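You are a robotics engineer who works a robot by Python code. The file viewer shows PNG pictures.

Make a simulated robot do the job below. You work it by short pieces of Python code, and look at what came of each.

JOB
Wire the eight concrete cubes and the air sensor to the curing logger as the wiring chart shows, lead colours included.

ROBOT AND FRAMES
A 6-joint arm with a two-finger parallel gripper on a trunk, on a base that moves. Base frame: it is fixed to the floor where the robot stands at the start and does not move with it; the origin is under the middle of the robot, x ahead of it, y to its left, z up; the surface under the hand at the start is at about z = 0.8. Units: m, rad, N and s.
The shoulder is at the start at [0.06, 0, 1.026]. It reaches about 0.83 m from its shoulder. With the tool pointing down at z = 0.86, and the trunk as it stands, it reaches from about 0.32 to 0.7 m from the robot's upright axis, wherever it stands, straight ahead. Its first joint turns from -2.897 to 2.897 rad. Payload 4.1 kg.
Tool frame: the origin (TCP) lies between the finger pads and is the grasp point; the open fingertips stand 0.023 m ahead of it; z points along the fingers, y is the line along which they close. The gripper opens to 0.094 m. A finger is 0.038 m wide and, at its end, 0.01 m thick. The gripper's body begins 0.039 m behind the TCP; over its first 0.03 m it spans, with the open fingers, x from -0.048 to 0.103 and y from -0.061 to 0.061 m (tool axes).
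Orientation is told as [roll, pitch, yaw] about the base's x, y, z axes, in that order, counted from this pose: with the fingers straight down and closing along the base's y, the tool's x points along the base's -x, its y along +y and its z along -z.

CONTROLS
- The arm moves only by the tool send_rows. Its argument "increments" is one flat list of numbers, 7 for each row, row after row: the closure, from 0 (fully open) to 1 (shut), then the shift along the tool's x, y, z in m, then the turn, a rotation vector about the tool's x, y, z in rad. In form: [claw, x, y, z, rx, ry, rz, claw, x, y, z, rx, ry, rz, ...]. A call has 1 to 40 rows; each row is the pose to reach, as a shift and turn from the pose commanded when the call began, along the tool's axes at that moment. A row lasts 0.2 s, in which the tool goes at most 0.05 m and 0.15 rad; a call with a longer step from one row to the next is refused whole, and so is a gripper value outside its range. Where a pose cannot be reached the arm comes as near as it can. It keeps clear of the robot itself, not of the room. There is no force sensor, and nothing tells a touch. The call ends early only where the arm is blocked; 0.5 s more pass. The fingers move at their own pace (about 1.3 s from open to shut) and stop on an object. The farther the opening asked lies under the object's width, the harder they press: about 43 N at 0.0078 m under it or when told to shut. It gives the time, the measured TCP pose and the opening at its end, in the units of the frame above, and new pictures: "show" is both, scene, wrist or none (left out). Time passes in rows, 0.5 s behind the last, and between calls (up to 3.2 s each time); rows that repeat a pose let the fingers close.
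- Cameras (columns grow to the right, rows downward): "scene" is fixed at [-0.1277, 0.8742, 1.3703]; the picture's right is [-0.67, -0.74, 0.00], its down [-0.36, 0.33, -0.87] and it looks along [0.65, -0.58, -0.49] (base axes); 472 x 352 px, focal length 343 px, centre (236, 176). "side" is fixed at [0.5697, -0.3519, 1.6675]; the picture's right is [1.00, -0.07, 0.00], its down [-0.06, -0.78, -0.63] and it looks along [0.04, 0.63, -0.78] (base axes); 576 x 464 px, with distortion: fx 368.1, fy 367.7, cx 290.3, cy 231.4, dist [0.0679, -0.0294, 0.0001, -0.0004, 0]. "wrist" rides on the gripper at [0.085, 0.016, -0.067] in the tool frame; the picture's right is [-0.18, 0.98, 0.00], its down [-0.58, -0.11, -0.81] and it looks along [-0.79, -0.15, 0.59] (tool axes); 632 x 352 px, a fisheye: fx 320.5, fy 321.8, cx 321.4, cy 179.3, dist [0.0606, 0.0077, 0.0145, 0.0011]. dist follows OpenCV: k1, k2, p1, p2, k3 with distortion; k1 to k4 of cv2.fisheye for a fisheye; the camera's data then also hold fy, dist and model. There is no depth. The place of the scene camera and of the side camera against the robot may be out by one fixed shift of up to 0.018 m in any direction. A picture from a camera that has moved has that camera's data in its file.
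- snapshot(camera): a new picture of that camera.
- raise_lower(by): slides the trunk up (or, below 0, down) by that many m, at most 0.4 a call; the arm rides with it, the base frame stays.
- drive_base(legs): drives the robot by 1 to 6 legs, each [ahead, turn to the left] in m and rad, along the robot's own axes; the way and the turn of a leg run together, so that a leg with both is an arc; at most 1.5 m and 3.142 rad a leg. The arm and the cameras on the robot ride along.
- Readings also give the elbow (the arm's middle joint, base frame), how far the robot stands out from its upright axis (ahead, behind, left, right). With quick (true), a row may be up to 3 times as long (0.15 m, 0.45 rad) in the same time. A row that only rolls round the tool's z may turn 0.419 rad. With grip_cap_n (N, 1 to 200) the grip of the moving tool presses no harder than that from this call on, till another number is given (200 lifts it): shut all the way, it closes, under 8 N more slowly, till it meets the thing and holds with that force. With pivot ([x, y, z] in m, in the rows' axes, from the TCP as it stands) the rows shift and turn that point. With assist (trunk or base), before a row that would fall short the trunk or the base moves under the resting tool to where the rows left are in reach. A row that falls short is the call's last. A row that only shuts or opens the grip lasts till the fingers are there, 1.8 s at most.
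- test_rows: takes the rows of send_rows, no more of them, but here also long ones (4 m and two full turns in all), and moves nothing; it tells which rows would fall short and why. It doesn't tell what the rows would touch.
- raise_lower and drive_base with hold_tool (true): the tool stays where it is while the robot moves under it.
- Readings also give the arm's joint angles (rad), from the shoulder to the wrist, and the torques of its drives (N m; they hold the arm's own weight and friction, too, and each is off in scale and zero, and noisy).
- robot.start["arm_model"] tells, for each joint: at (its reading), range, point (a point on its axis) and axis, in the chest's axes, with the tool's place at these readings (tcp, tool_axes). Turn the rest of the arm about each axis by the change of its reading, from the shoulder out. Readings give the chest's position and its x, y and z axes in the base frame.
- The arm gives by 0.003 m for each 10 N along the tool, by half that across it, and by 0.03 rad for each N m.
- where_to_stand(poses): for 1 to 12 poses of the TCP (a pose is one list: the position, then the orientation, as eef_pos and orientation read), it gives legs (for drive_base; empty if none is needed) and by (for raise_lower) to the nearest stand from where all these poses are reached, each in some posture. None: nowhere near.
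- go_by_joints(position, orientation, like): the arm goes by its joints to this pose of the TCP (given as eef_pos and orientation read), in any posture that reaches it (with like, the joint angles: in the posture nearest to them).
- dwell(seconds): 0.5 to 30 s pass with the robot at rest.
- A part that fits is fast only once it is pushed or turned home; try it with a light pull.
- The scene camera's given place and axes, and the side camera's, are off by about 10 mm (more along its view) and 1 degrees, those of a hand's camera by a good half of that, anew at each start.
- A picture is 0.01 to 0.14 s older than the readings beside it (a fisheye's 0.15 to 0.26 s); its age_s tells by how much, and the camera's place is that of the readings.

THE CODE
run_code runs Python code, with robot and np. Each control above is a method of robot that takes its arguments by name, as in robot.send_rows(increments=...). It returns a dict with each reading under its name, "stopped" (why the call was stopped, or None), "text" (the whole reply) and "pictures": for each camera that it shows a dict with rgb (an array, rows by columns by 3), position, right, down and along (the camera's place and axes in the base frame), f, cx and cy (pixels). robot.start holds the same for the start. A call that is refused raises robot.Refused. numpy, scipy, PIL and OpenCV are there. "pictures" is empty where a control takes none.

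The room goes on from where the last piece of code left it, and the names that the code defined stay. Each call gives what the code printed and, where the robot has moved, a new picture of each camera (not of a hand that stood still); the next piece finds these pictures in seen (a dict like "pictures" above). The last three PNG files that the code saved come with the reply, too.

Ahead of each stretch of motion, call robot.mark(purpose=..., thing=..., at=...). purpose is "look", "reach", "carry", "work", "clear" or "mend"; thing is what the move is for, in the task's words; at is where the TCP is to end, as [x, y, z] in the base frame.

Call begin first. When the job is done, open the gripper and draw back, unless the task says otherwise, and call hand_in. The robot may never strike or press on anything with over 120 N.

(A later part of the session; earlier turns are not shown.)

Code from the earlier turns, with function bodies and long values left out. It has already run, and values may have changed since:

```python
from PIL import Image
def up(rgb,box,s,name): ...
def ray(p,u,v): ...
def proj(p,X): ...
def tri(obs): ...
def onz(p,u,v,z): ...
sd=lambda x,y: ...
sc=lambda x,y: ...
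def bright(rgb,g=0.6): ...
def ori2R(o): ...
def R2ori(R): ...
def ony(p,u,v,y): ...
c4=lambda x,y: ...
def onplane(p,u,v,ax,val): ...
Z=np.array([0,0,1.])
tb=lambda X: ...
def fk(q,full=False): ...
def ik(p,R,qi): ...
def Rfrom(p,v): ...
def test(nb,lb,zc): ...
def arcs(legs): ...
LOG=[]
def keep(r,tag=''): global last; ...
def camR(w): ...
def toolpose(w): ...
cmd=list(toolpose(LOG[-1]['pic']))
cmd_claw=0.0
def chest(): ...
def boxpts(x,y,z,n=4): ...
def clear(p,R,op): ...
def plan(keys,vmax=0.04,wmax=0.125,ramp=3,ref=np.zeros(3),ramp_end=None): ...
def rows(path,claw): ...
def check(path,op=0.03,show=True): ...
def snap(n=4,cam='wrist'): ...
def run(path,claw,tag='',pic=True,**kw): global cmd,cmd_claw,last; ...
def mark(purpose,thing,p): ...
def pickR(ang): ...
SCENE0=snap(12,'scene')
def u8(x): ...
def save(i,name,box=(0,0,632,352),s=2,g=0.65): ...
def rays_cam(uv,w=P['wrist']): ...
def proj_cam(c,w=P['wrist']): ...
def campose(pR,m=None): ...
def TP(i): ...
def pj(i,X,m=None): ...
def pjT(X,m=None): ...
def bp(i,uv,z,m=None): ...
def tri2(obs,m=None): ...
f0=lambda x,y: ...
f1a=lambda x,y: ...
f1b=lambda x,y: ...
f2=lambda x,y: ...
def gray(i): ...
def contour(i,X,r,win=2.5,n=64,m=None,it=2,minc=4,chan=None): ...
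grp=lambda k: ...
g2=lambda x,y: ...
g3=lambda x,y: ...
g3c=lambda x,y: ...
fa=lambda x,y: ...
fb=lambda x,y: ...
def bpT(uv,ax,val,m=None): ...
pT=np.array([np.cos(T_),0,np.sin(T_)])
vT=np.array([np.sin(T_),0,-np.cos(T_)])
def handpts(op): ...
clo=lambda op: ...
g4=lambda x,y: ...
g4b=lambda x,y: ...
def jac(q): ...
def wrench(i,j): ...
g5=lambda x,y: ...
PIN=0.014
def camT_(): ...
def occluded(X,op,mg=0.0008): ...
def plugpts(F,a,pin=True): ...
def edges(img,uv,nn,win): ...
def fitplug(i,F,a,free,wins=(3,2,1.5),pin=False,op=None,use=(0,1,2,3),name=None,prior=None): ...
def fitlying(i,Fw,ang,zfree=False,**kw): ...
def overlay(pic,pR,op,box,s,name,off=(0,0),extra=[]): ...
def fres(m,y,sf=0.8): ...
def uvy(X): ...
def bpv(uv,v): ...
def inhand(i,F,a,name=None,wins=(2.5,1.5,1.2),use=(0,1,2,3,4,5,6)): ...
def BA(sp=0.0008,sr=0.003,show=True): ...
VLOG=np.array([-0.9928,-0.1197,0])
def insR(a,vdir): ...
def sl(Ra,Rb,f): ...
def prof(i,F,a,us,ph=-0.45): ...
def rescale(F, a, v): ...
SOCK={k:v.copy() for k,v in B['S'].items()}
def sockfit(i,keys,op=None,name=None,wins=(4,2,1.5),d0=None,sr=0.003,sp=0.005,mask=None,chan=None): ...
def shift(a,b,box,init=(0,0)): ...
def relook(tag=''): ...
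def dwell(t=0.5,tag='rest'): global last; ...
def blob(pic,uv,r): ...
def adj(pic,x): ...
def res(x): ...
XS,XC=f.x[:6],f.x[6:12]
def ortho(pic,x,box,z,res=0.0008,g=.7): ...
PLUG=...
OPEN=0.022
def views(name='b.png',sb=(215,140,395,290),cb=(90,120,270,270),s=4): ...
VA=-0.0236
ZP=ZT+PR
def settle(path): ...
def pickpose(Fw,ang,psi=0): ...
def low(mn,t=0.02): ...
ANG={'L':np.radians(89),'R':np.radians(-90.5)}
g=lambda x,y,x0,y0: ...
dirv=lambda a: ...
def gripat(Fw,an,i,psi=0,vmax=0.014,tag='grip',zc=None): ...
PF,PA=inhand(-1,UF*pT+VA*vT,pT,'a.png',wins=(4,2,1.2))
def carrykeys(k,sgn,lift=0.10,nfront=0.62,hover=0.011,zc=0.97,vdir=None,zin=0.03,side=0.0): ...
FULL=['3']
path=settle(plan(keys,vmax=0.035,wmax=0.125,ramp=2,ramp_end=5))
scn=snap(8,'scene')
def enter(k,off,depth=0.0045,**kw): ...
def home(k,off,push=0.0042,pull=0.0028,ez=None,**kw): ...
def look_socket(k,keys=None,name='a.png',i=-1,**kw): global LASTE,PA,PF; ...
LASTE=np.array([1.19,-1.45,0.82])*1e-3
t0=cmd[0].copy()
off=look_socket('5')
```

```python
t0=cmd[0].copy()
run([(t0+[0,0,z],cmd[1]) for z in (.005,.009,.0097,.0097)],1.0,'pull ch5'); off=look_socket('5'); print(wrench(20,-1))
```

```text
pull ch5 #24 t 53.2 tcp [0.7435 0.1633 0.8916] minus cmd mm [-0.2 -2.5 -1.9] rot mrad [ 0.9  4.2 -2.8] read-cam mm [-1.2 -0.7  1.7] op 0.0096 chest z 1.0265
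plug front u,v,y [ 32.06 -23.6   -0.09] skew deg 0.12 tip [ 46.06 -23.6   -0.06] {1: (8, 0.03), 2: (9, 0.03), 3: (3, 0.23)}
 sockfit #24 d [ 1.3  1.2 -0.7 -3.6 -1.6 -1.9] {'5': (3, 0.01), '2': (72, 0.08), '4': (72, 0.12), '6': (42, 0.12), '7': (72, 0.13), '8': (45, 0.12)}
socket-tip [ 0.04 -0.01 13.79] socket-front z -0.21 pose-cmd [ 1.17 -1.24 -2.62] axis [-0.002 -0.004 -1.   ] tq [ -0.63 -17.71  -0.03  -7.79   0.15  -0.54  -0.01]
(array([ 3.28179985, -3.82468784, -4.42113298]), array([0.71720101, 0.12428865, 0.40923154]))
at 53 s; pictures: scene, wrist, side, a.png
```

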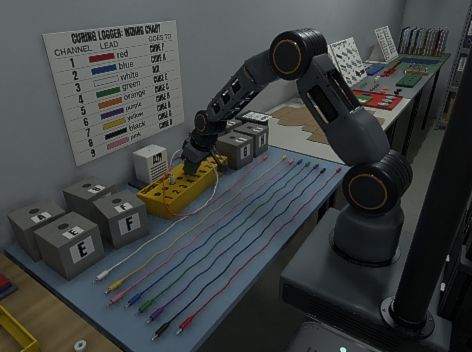

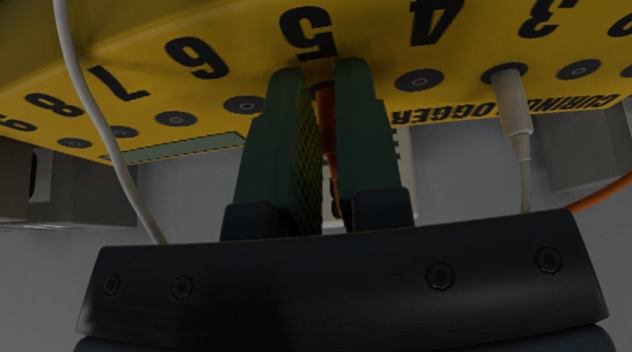

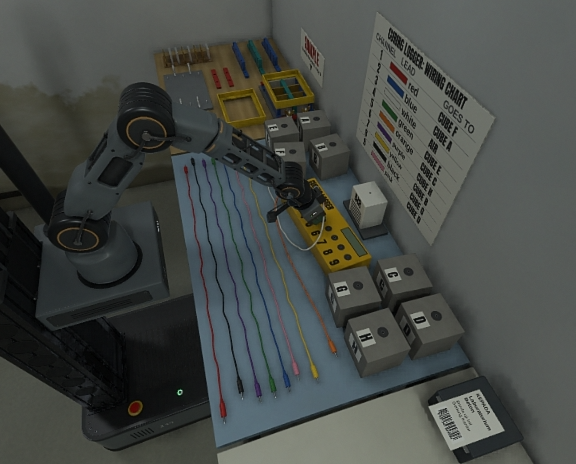

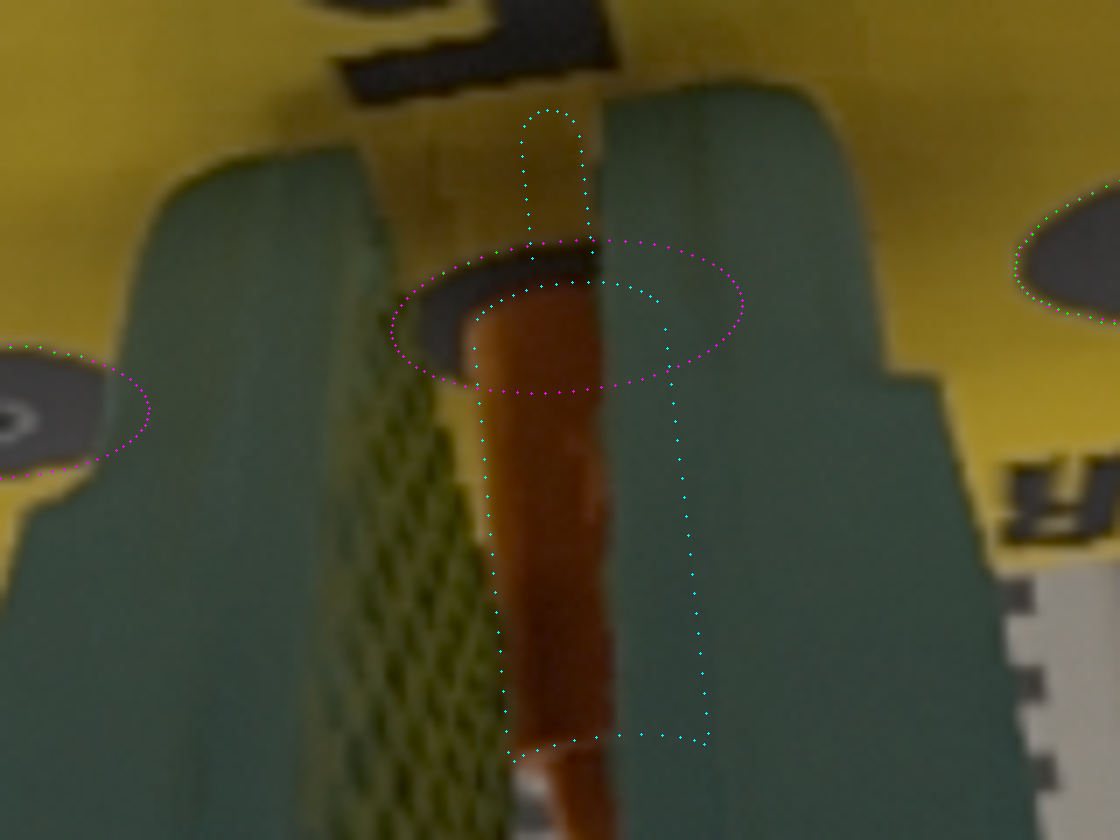

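```python
FULL=['3','5']
def retreatkeys(vdir=None,back=0.04,upz=0.01):
    vd=VLOG if vdir is None else vdir; zt=cmd[1][:,2]
    return [(cmd[0]-0.02*zt+0.012*vd,cmd[1]),(cmd[0]-0.045*zt+back*vd+[0,0,upz],cmd[1])]
keys=retreatkeys(back=0.05,upz=0.0)
path=[(cmd[0].copy(),cmd[1])]+settle(plan(keys,vmax=0.025,ramp=2,ramp_end=2))
mark('clear','orange lead in channel 5',keys[-1][0]); run(path,clo(OPEN),'released ch5'); save(-1,'a.png',(260,0,500,130),5.5); views();
```

```text
released ch5 #25 t 55.5 tcp [0.6729 0.1569 0.9337] minus cmd mm [-0.9 -0.6  0.2] rot mrad [-0.9  3.  -0.4] read-cam mm [-0.2 -0.3 -0.6] op 0.0224 chest z 1.0266
at 56 s; pictures: scene, wrist, side, a.png, b.png
```

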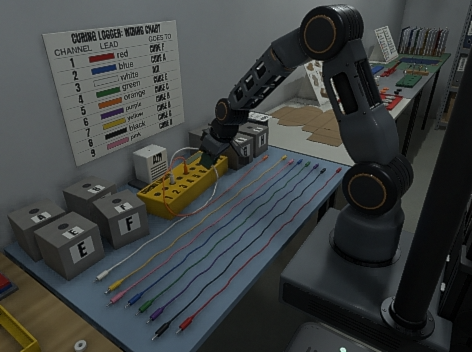

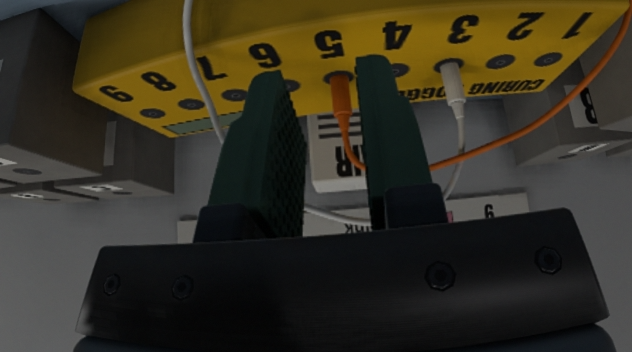

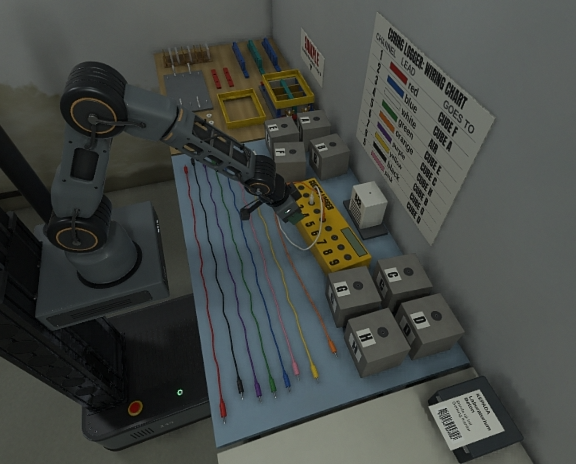

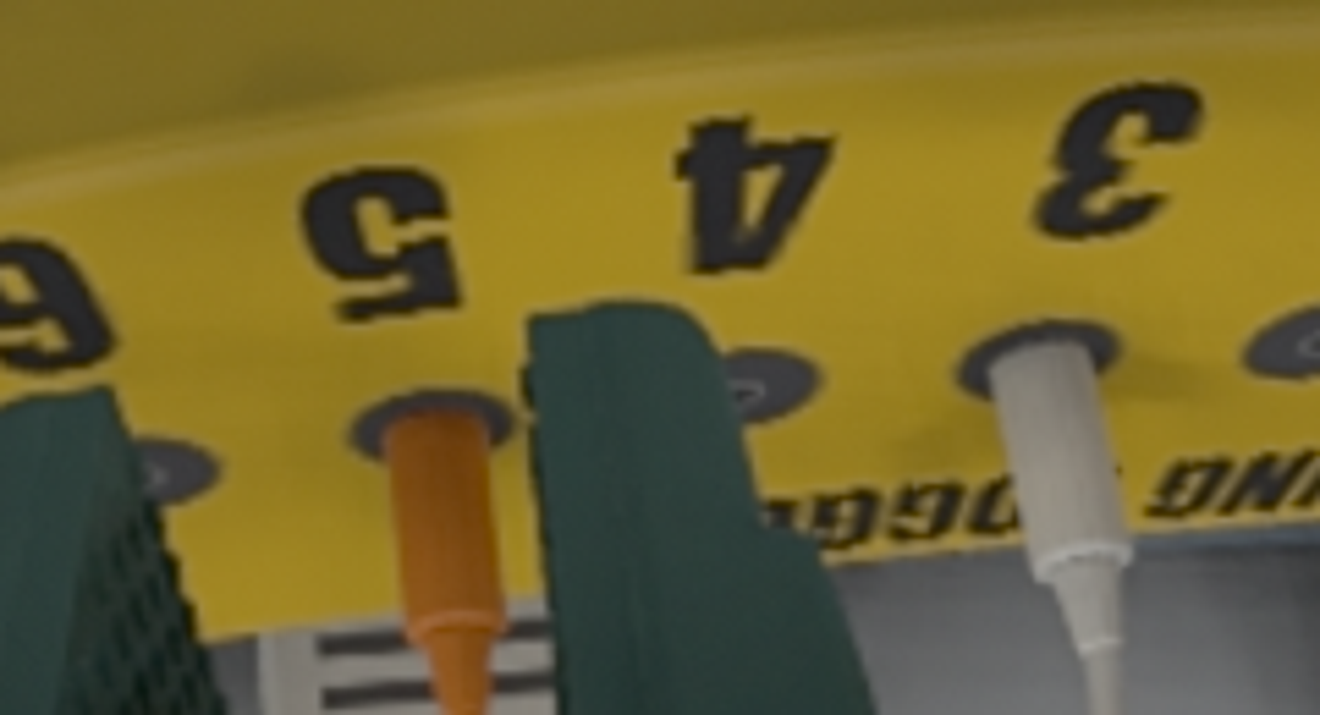

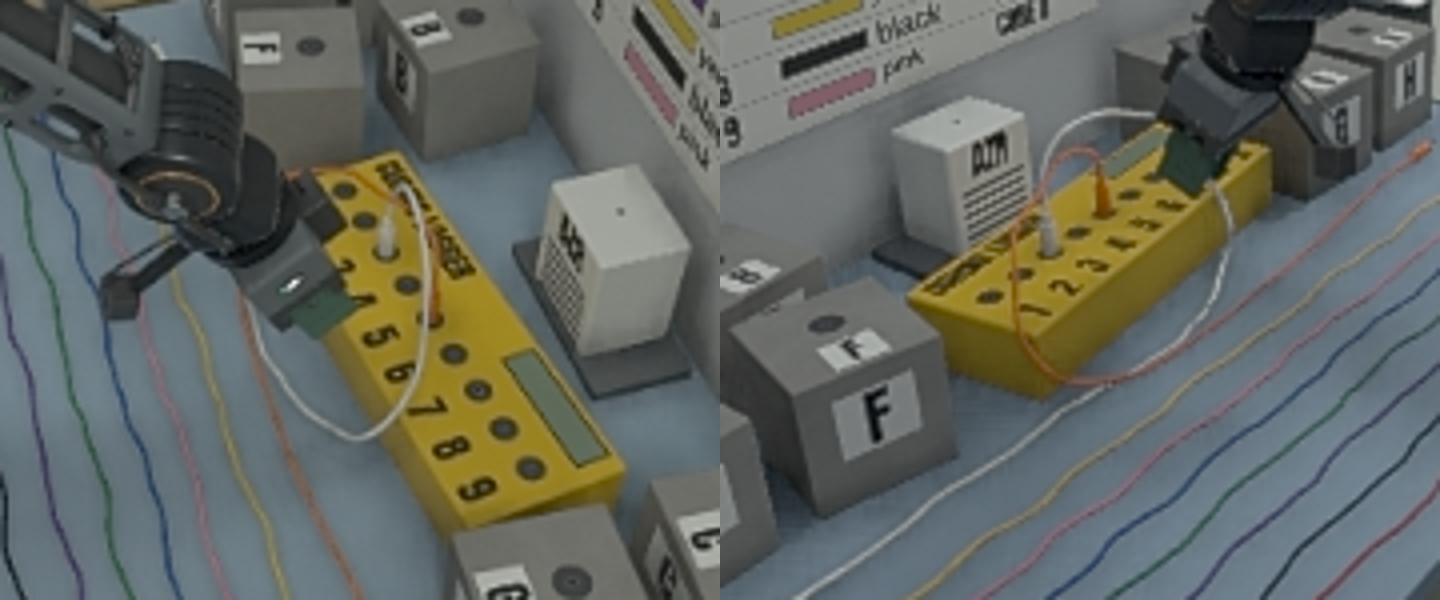

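```python
def seat(i,ks,free,**kw):
    p,R=sockfit(i,free,**kw); out={}
    for k in ks:
        for use in [(0,1,2),(0,1,3)]:
            F,a,info=fitplug(i,R.T@(SOCK[k]-p),R.T@-Z,[('t',R.T@Z),('t',R.T@[0,1,0]),('r',R.T@[1,0,0])],wins=(2,1.5,1.2),use=use)
            out[k,use[-1]]=(round(float((p+R@F-SOCK[k])[2]*1e3),2),info.get(use[-1]))
    print(out)
seat(25,'35',list('12478935'))
def reach(color,side,Fw=None,ang=None,psi=0,via=(),gate=0.002,hov=0.025,zmid=1.0,fit=True):
    global LF,LA
    Fw=PLUG[color][side] if Fw is None else Fw; ang=ANG[side] if ang is None else ang
    pg,Rp=pickpose(Fw,ang,psi); keys=[(np.array(v[0],float),sl(cmd[1],Rp,v[1])) for v in via]
    keys+=[(pg-0.015*dirv(ang+psi)+[-0.004,0,0.085],sl(cmd[1],Rp,.97)),(pg+[0,0,hov],Rp)]
    path=settle(plan(keys,vmax=0.04,wmax=0.13,ramp=2,ramp_end=4)); return path,pg
def safe(path,op,gate=0.002,skip=(),first=0):
    Q,mn=check(path[first:],op) if first==0 else (check(path,op,False)[0],check2(path[first:],op))
    t=robot.test_rows(increments=rows(path,cmd_claw))['text']; bad={k:round(v,4) for k,v in mn.items() if v<gate and k not in skip}
    if bad or 'every row' not in t: raise RuntimeError((bad,t))
def check2(path,op):
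    mn={}
    for p,R in path:
        for k,v in clear(p,R,op).items(): mn[k]=min(mn.get(k,9),v)
    print(len(path),low(mn)); return mn
def lookplug(color,side,Fw=None,ang=None,wins=(7,3,1.5)):
    global LF,LA
    Fw=PLUG[color][side] if Fw is None else Fw; ang=ANG[side] if ang is None else ang
    LF,LA,F,info=fitlying(-1,(Fw[0],Fw[1],ZP),ang,False,wins=wins,name='a.png'); print('plug',LF.round(4),round(np.degrees(LA),1),(uvy(F)*1e3).round(1),info)
path,pg=reach('yellow','R',via=[((0.62,0.135,0.965),.08),((0.59,-0.03,0.97),.6)]); safe(path,OPEN)
mark('reach','yellow lead, right plug',pg); run(path,clo(OPEN),'hover yellow R'); lookplug('yellow','R')
```

```text
sockfit #25 d [ 2.3  0.8 -0.4 -2.6  2.1 -2.2] {'1': (72, 0.07), '2': (72, 0.11), '4': (38, 0.16), '7': (48, 0.12), '8': (72, 0.16), '9': (72, 0.13), '3': (55, 0.12), '5': (39, 0.12)}
{('3', 2): (0.73, (16, 0.03)), ('3', 3): (0.91, (10, -0.04)), ('5', 2): (0.46, (16, 0.03)), ('5', 3): (1.11, (12, -0.04))}
22 rows; ik err 0.0000 max dq [0.04 0.09 0.05 0.16 0.09 0.05] q5 min 0.34 q end [ 0.53  0.89  1.67 -1.7   0.91 -0.66] {}
hover yellow R #26 t 60.1 tcp [ 0.6077 -0.1946  0.8557] minus cmd mm [-1.4  0.5  1.1] rot mrad [ 4.3  1.2 -1.4] read-cam mm [ 0.3 -2.1  0.8] op 0.0224 chest z 1.0267
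plug [ 0.6069 -0.2257  0.806 ] -90.5 [[ 31.3 -49.6   0.4]] {0: (22, 0.11), 1: (22, -0.14), 2: (7, -1.51), 3: (12, 0.14)}
at 60 s; pictures: scene, wrist, side, a.png
```

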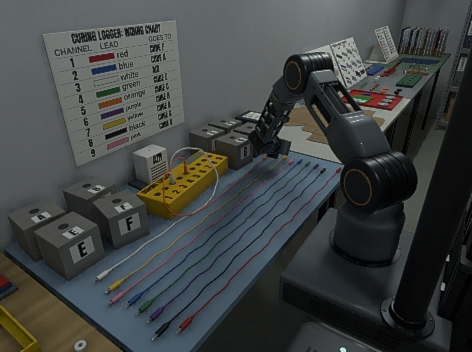

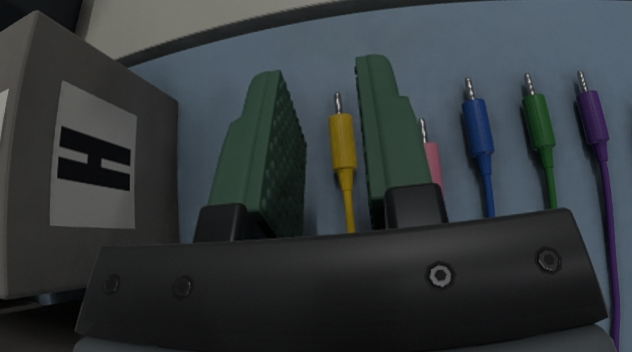

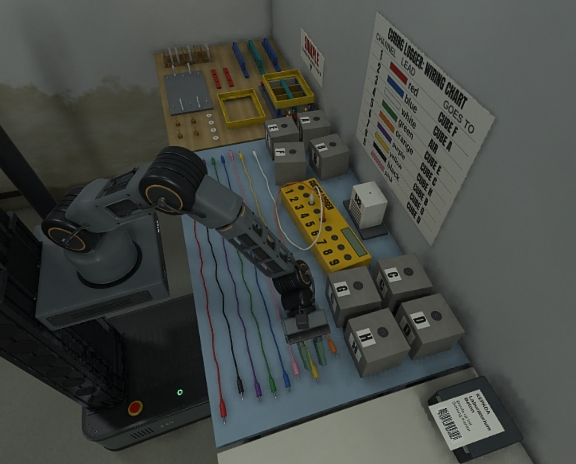

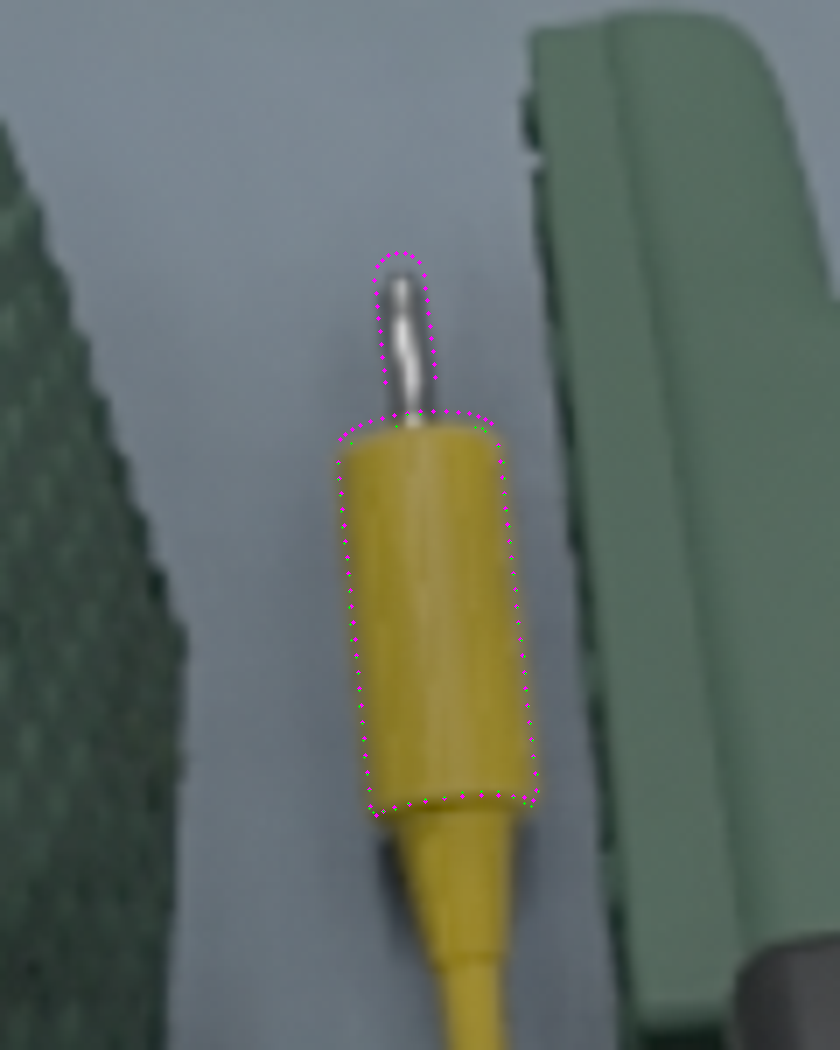

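```python
def lookplug(color,side,Fw=None,ang=None,wins=(7,3,1.5)):
    global LF,LA
    Fw=PLUG[color][side] if Fw is None else Fw; ang=ANG[side] if ang is None else ang
    LF,LA,F,info=fitlying(-1,(Fw[0],Fw[1],ZP),ang,False,wins=wins,name='a.png',use=(0,1,2)); print('plug',LF.round(4),round(np.degrees(LA),1),(uvy(F)*1e3).round(1),info)
UF=0.033
lookplug('yellow','R',LF,LA,wins=(3,2,1.5))
def grip(tag,psi=0,**kw):
    global PF,PA
    gripat(LF,LA,len(LOG)-1,psi,tag=tag,**kw); PF,PA=inhand(-1,UF*pT+VA*vT,pT,'a.png',wins=(4.5,2,1.2),use=(0,1,2,4,5,6))
grip('grip yellow R')
def topview(name='b.png',box=(.36,.96,-.3,.68),z=.806,res=0.001):
    a=snap(6,'side'); b=snap(6,'scene'); Image.fromarray(np.hstack([ortho(a,XS,box,z,res),ortho(b,XC,box,z,res)])).save(name); return a,b
topview();
```

```text
plug [ 0.6069 -0.2247  0.806 ] -90.6 [[ 30.3 -49.6   0.4]] {0: (22, 0.11), 1: (22, -0.16), 2: (15, -0.01)}
grip yellow R #27 t 61.9 tcp [ 0.6069 -0.1938  0.8292] minus cmd mm [-1.7 -1.5  0.9] rot mrad [ 3.4  0.2 -2.6] read-cam mm [-1.  -0.1  0.3] op 0.0099 chest z 1.0266
tq [  0.59 -17.9   -0.15  -5.67  -0.51   0.69  -0.03] before [  0.08 -17.23   0.15  -5.47  -0.64   0.66   0.04]
plug front u,v,y [ 32.99 -23.6   -0.77] skew deg 1.07 tip [ 46.99 -23.6   -0.5 ] {1: (7, -0.07), 2: (10, 0.04), 4: (6, -0.28), 5: (7, 0.44), 6: (4, -0.16)}
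at 62 s; pictures: scene, wrist, side, a.png, b.png
```

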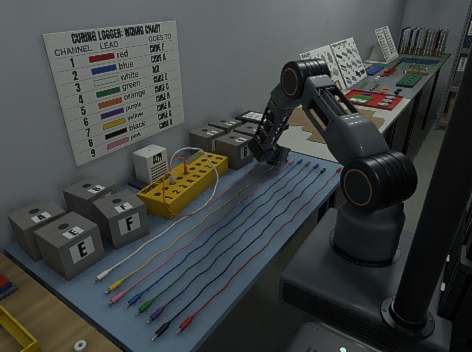

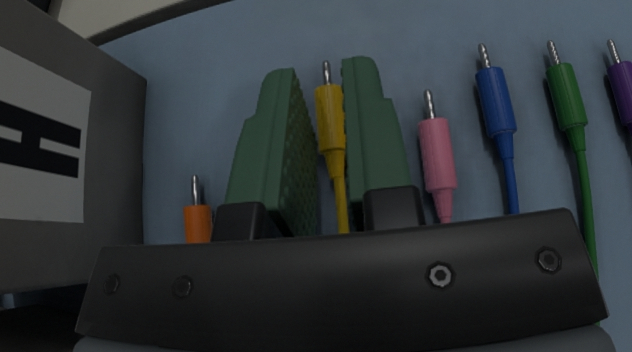

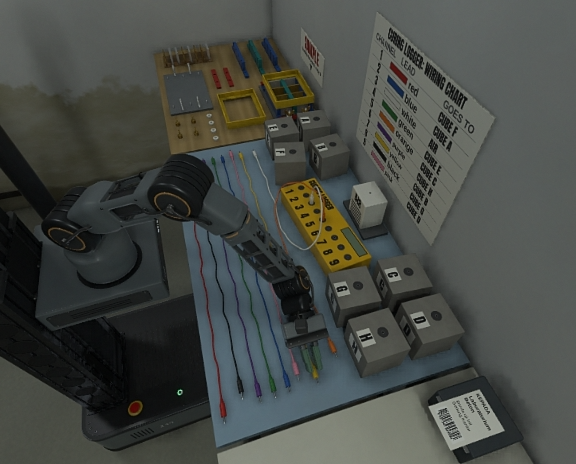

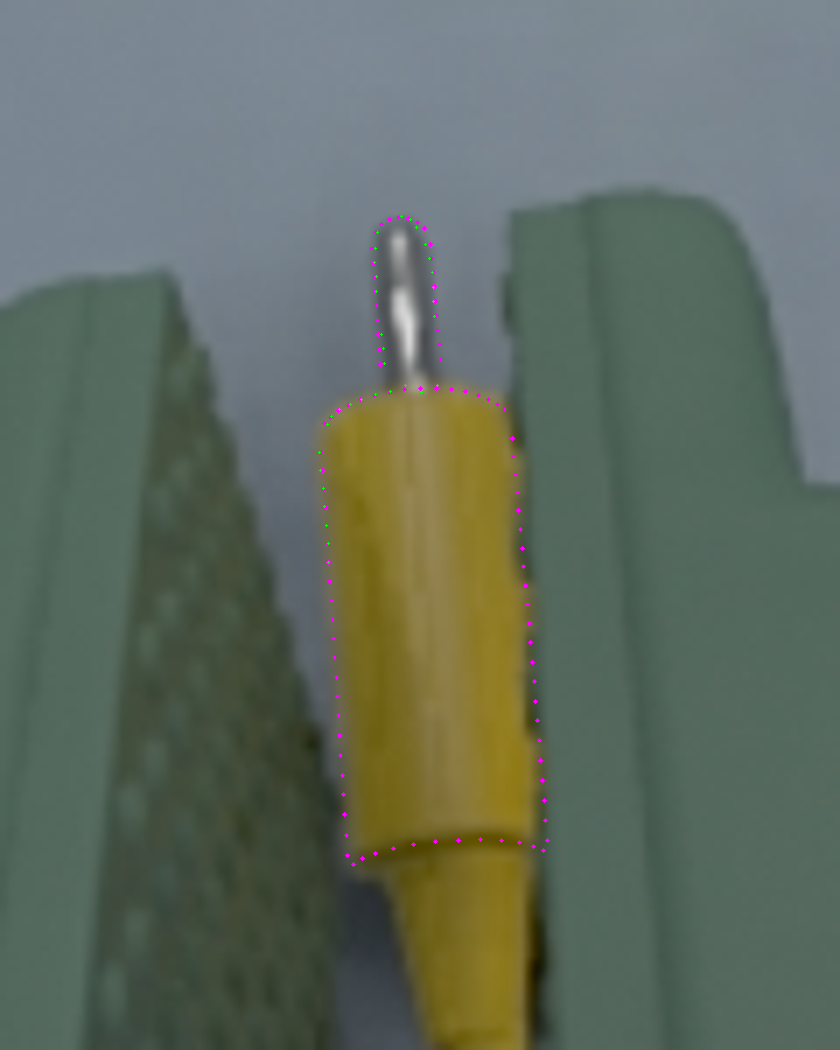

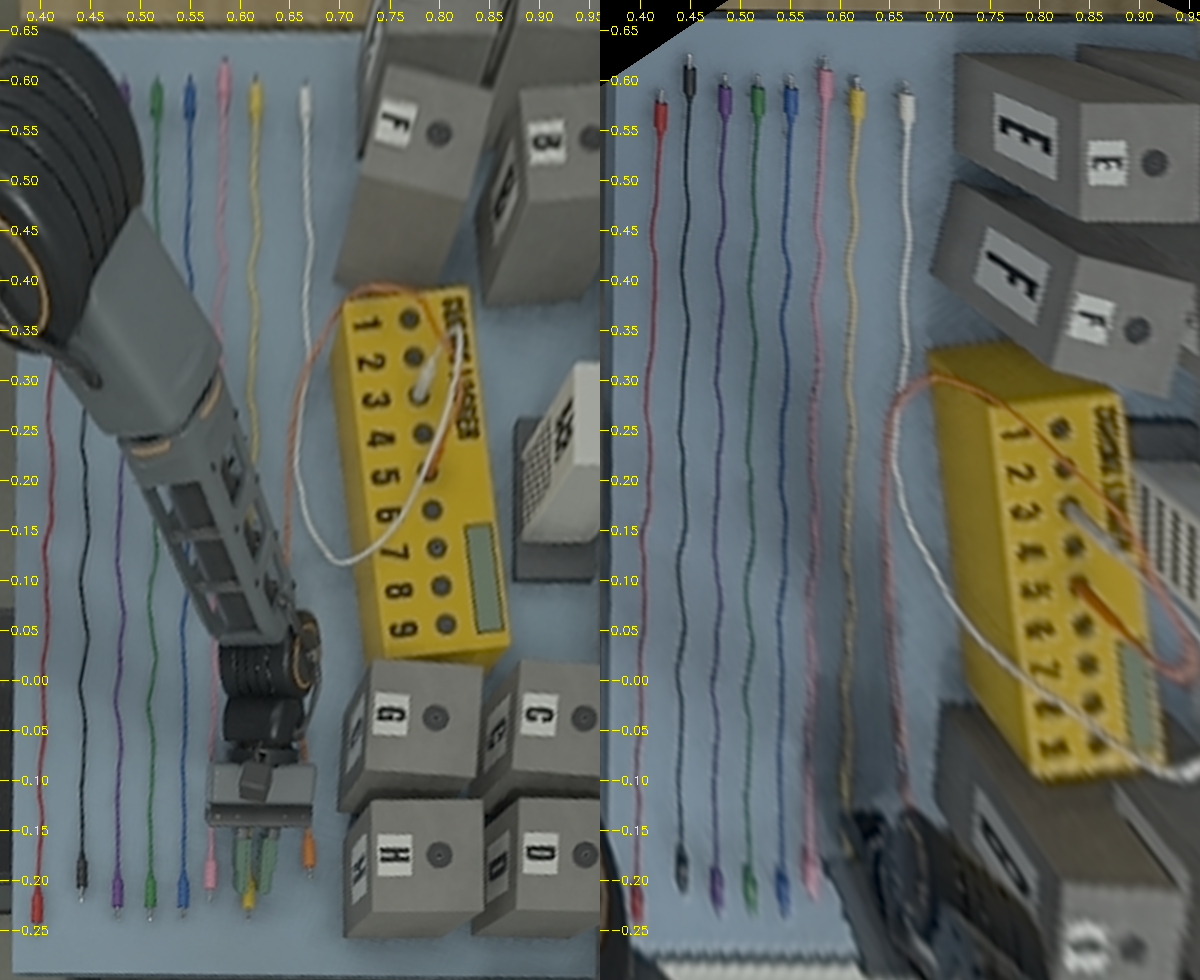

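```python
def carry(k,mid,draw=0.04,hover=0.011,vdir=None,lift=0.10,Rfin=None):
    """mid: [(tip position, share of the turn)]"""
    Ri=insR(PA,VLOG if vdir is None else vdir); tipT=PF+PIN*PA; ph=SOCK[k]+[0,0,hover]-Ri@tipT; p0,R0_=cmd; a=R0_@pT; a[2]=0
    keys=[(p0+a*draw*.7+[0,0,0.035],sl(R0_,Ri,.02)),(p0+a*draw*.8+[0,0,lift],sl(R0_,Ri,.15))]
    for X,f in mid: R_=sl(R0_,Ri,f); keys.append((np.array(X,float)-R_@tipT,R_))
    keys.append((ph,Ri)); path=settle(plan(keys,vmax=0.035,wmax=0.125,ramp=2,ramp_end=5))
    print([ (p+R@tipT).round(3).tolist() for p,R in path[::3]]); return path,ph
path,ph=carry('7',[((.625,-0.11,.925),.62),((.66,0.0,.905),.97),((.755,0.03,.882),1)],draw=0.05); safe(path,0.011,first=1)
mark('carry','yellow lead to channel 7',ph-[0,0,0.025]); run(path,1.0,'hover ch7'); off=look_socket('7',wins=(6,3,1.5)); views();
```

```text
[[0.609, -0.249, 0.811], [0.606, -0.275, 0.882], [0.607, -0.249, 0.911], [0.615, -0.175, 0.923], [0.627, -0.102, 0.925], [0.64, -0.049, 0.917], [0.678, 0.008, 0.9], [0.763, 0.041, 0.878], [0.776, 0.09, 0.87]]
26 {}
hover ch7 #28 t 67.6 tcp [0.7524 0.0929 0.9162] minus cmd mm [-0.7 -1.  -0.3] rot mrad [-0.7  3.  -2.6] read-cam mm [-0.6 -0.4  0.3] op 0.0099 chest z 1.0266
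plug front u,v,y [ 32.97 -23.6   -0.16] skew deg 0.54 tip [ 46.97 -23.6   -0.02] {1: (9, 0.07), 2: (8, 0.11), 3: (4, -0.23), 5: (6, 0.25), 6: (7, -0.44)}
 sockfit #28 d [ 1.8 -0.5 -1.2 -2.9 -2.  -0.7] {'7': (72, 0.1), '4': (72, 0.08), '6': (72, 0.1), '8': (72, 0.13), '9': (72, 0.11)}
socket-tip [-0.95  1.32 -9.45] socket-front z -23.45 pose-cmd [ 1.05 -1.56 -1.53] axis [ 0.    -0.013 -1.   ] tq [  0.83 -17.    -0.14  -7.12   0.18  -0.49  -0.03]
at 68 s; pictures: scene, wrist, side, a.png, b.png
```

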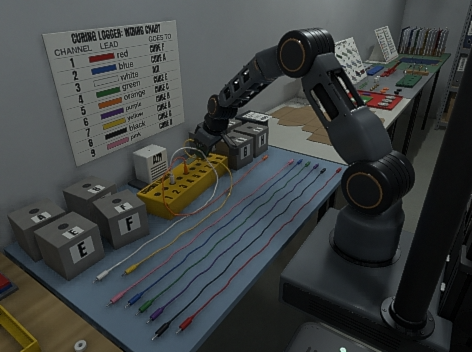

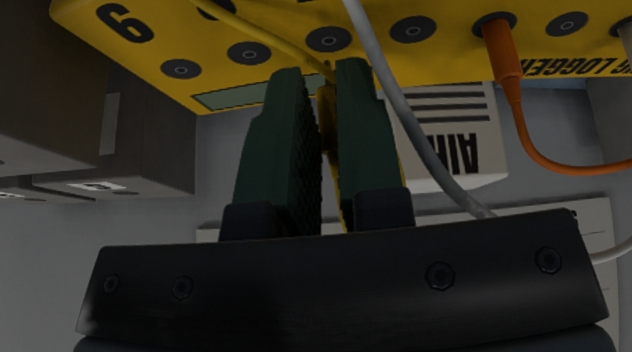

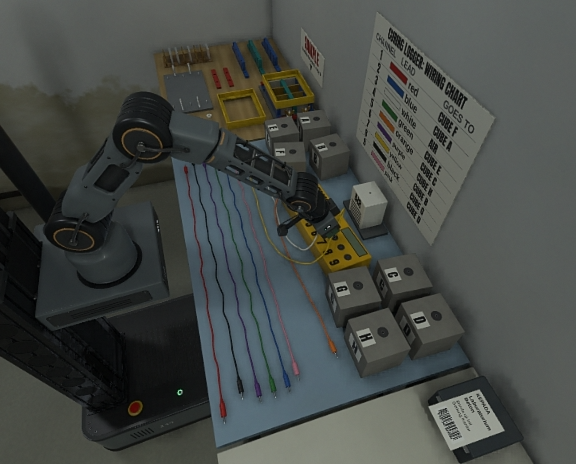

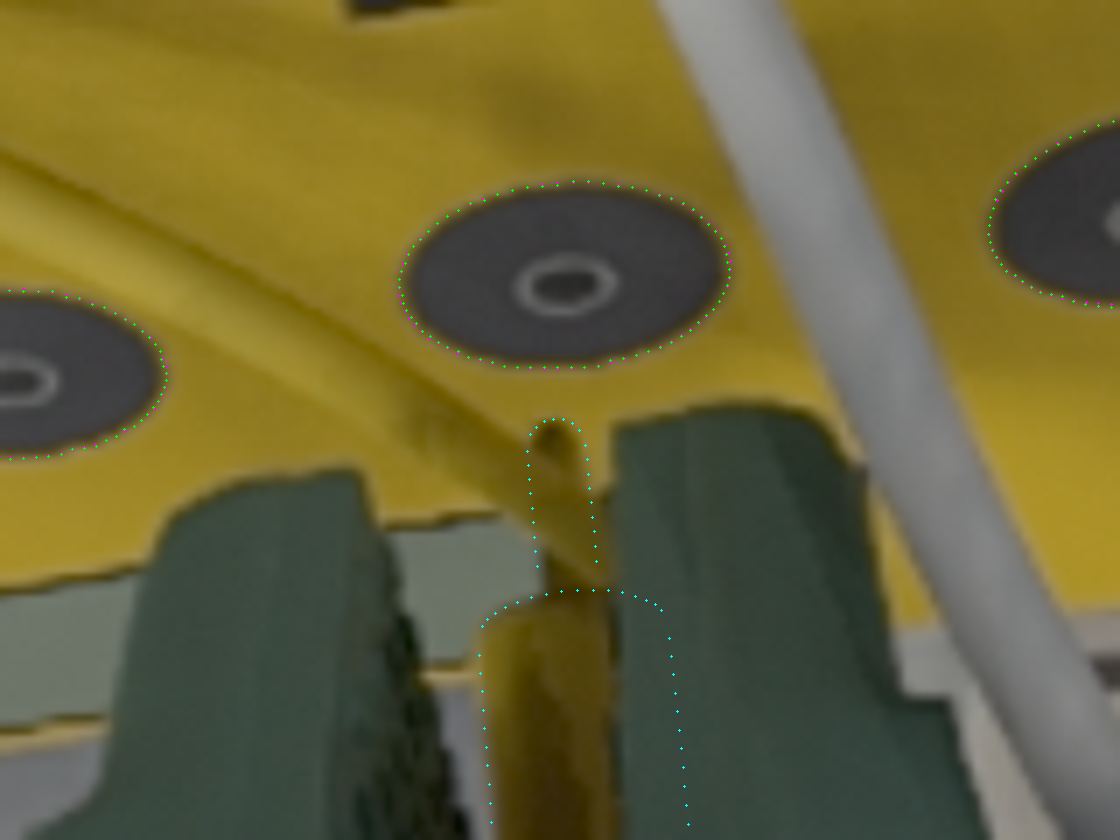

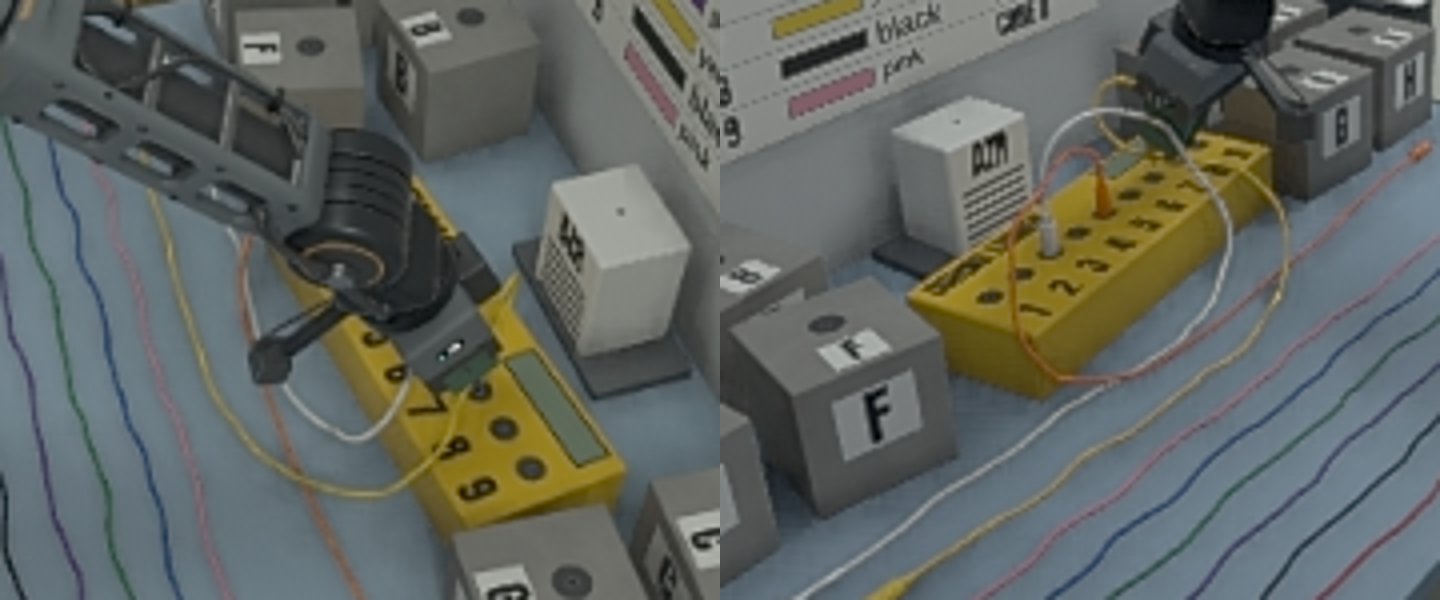

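```python
mark('work','yellow lead into channel 7',cmd[0]+off-[0,0,0.014])
off=enter('7',off+[0.0001,-0.0002,0])
```

```text
enter 7 #29 t 68.9 tcp [0.7521 0.0938 0.9032] minus cmd mm [-0.2 -1.2  0.6] rot mrad [-0.3  3.  -0.8] read-cam mm [-1.1 -0.6  0.9] op 0.0099 chest z 1.0267
plug front u,v,y [ 33.03 -23.6   -0.19] skew deg -0.01 tip [ 47.03 -23.6   -0.19] {1: (10, 0.04), 2: (8, 0.02), 3: (3, -0.04), 5: (9, 0.22), 6: (2, -0.44)}
 sockfit #29 d [ 1.4  0.1  0.1 -2.7  0.1 -3.4] {'7': (21, 0.14), '4': (72, 0.07), '6': (72, 0.11), '8': (60, 0.14), '9': (72, 0.15)}
socket-tip [-0.16 -0.07  2.38] socket-front z -11.61 pose-cmd [ 1.19 -1.12  0.69] axis [-0.001 -0.022 -1.   ] tq [  0.84 -16.43  -0.1   -6.6    0.16  -0.51  -0.02]
at 69 s; pictures: scene, wrist, side, a.png
```

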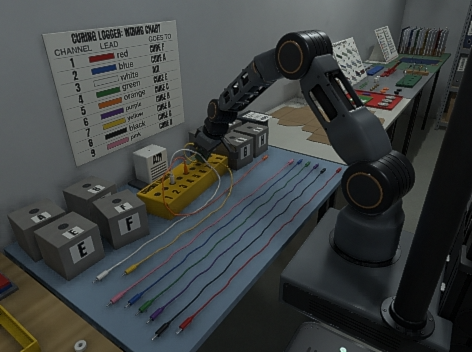

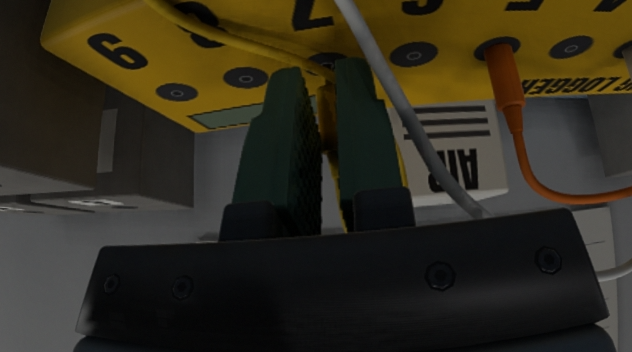

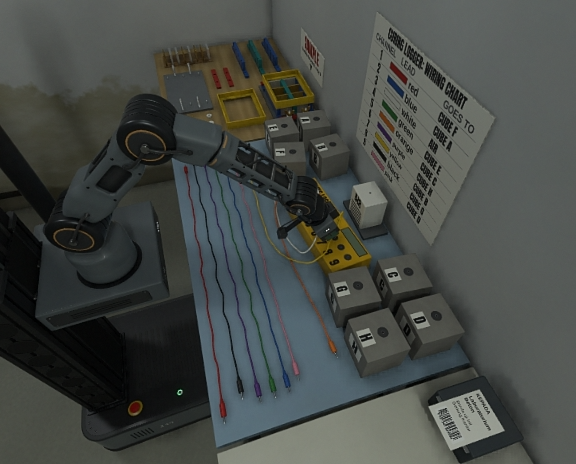

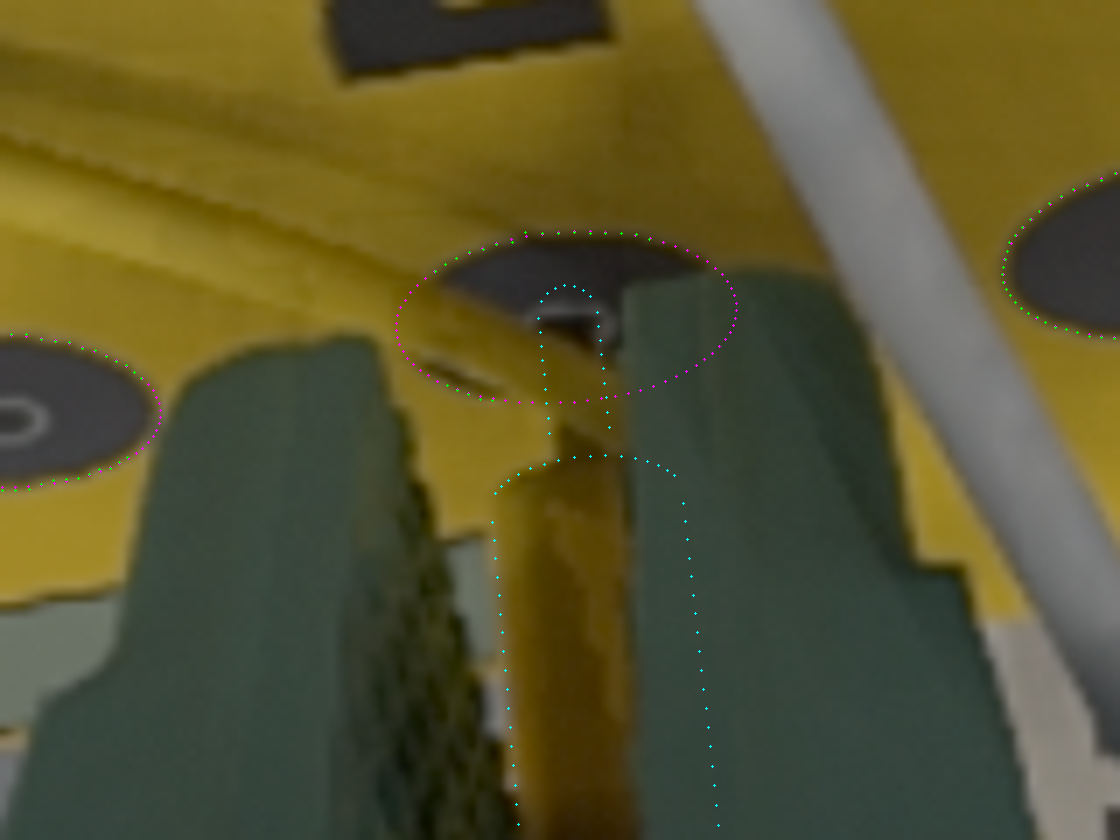

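```python
def home(k,off,push=0.0075,pull=0.0025,**kw):
    t0=cmd[0].copy(); R_=cmd[1]; zs=LASTE[2]+(off[2]-PIN); lat=np.array([off[0],off[1],0])*0.5
    zz=list(np.linspace(0,zs-push,5)[1:])+[zs-push,zs-push,zs-push*.35,zs+pull*.85,zs+pull]
    run([(t0+lat+[0,0,z],R_) for z in zz],1.0,'home+pull '+k)
    return look_socket(k,**kw)
off=home('7',off)
```

```text
home+pull 7 #30 t 70.8 tcp [0.7531 0.0936 0.8964] minus cmd mm [ 0.9 -1.4  2.3] rot mrad [-2.5 -6.1 -3.3] read-cam mm [-1.4  0.6 -0.2] op 0.0101 chest z 1.0263
plug front u,v,y [ 32.97 -23.6   -0.05] skew deg 1.2 tip [ 46.97 -23.6    0.24] {1: (9, 0.0), 2: (4, 0.49), 3: (4, -0.34), 5: (1, 0.18)}
 sockfit #30 d [ 0.6  0.4 -2.5 -2.3 -6.3 -3.4] {'7': (1, 0.06), '4': (72, 0.07), '6': (72, 0.13), '8': (54, 0.16), '9': (72, 0.13)}
socket-tip [-1.08 -0.48 11.3 ] socket-front z -2.70 pose-cmd [ 1.51 -0.97 -0.22] axis [ 0.012 -0.003 -1.   ] tq [ -0.58 -14.75  -0.06  -5.57   0.05   0.18  -0.01]
at 71 s; pictures: scene, wrist, side, a.png
```

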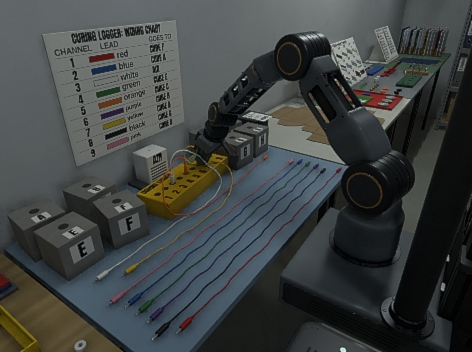

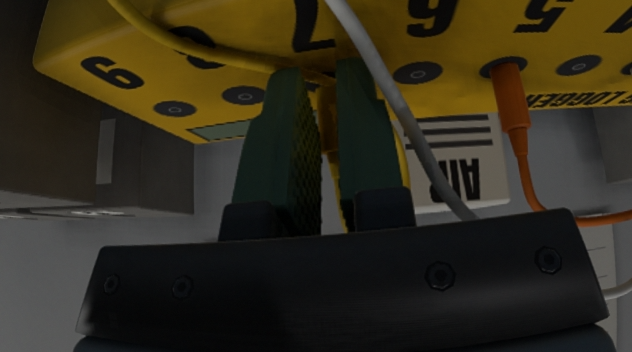

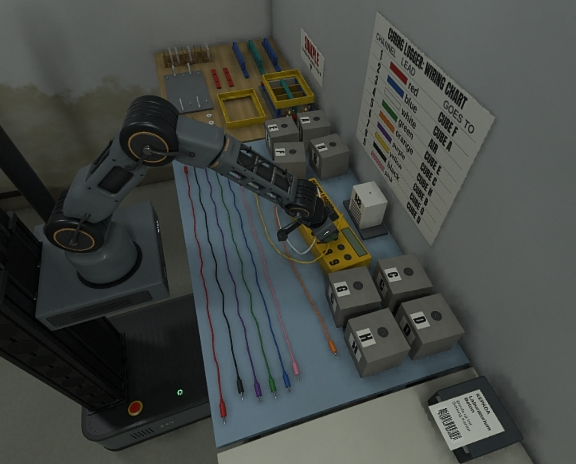

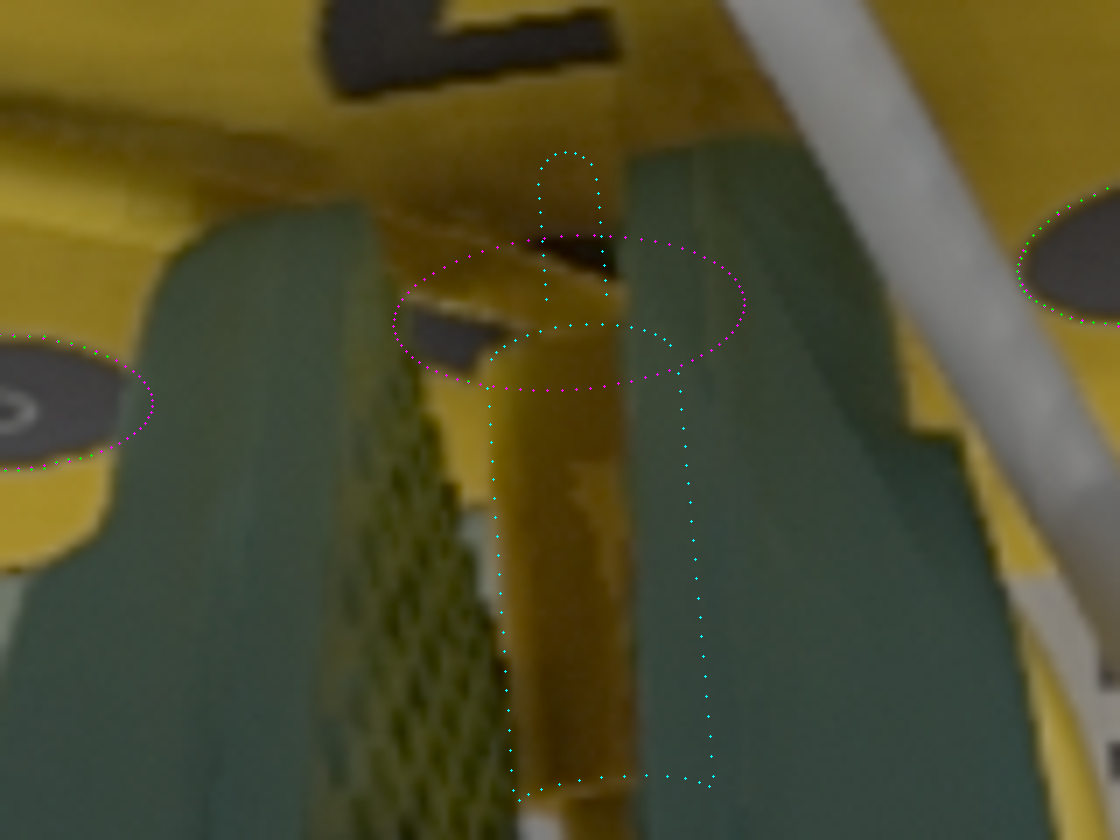

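```python
t0=cmd[0].copy(); R_=cmd[1]
path=settle(plan([(t0+[0,0,0.018],R_),(t0+[-0.012,0.006,0.08],R_)],vmax=0.02,ramp=2,ramp_end=2))
mark('mend','yellow lead, freed from under its plug',path[-1][0]); run(path,1.0,'lift ch7'); PF,PA=inhand(-1,PF,PA); save(-1,'a.png'); views(); print(LOG[-1]['tq'])
```

```text
lift ch7 #31 t 72.6 tcp [0.7406 0.1017 0.9761] minus cmd mm [0.4 0.7 2. ] rot mrad [-0.9  0.5 -1.9] read-cam mm [-1.8 -0.7  0.1] op 0.0101 chest z 1.0266
plug front u,v,y [ 33.03 -23.6   -0.41] skew deg 0.33 tip [ 47.03 -23.6   -0.33] {1: (9, -0.03), 2: (9, 0.05), 3: (4, -0.62), 4: (4, -0.28), 5: (8, 0.35), 6: (7, -0.05)}
[  0.39 -15.06  -0.03  -8.07   0.1   -0.49   0.01]
at 73 s; pictures: scene, wrist, side, a.png, b.png
```

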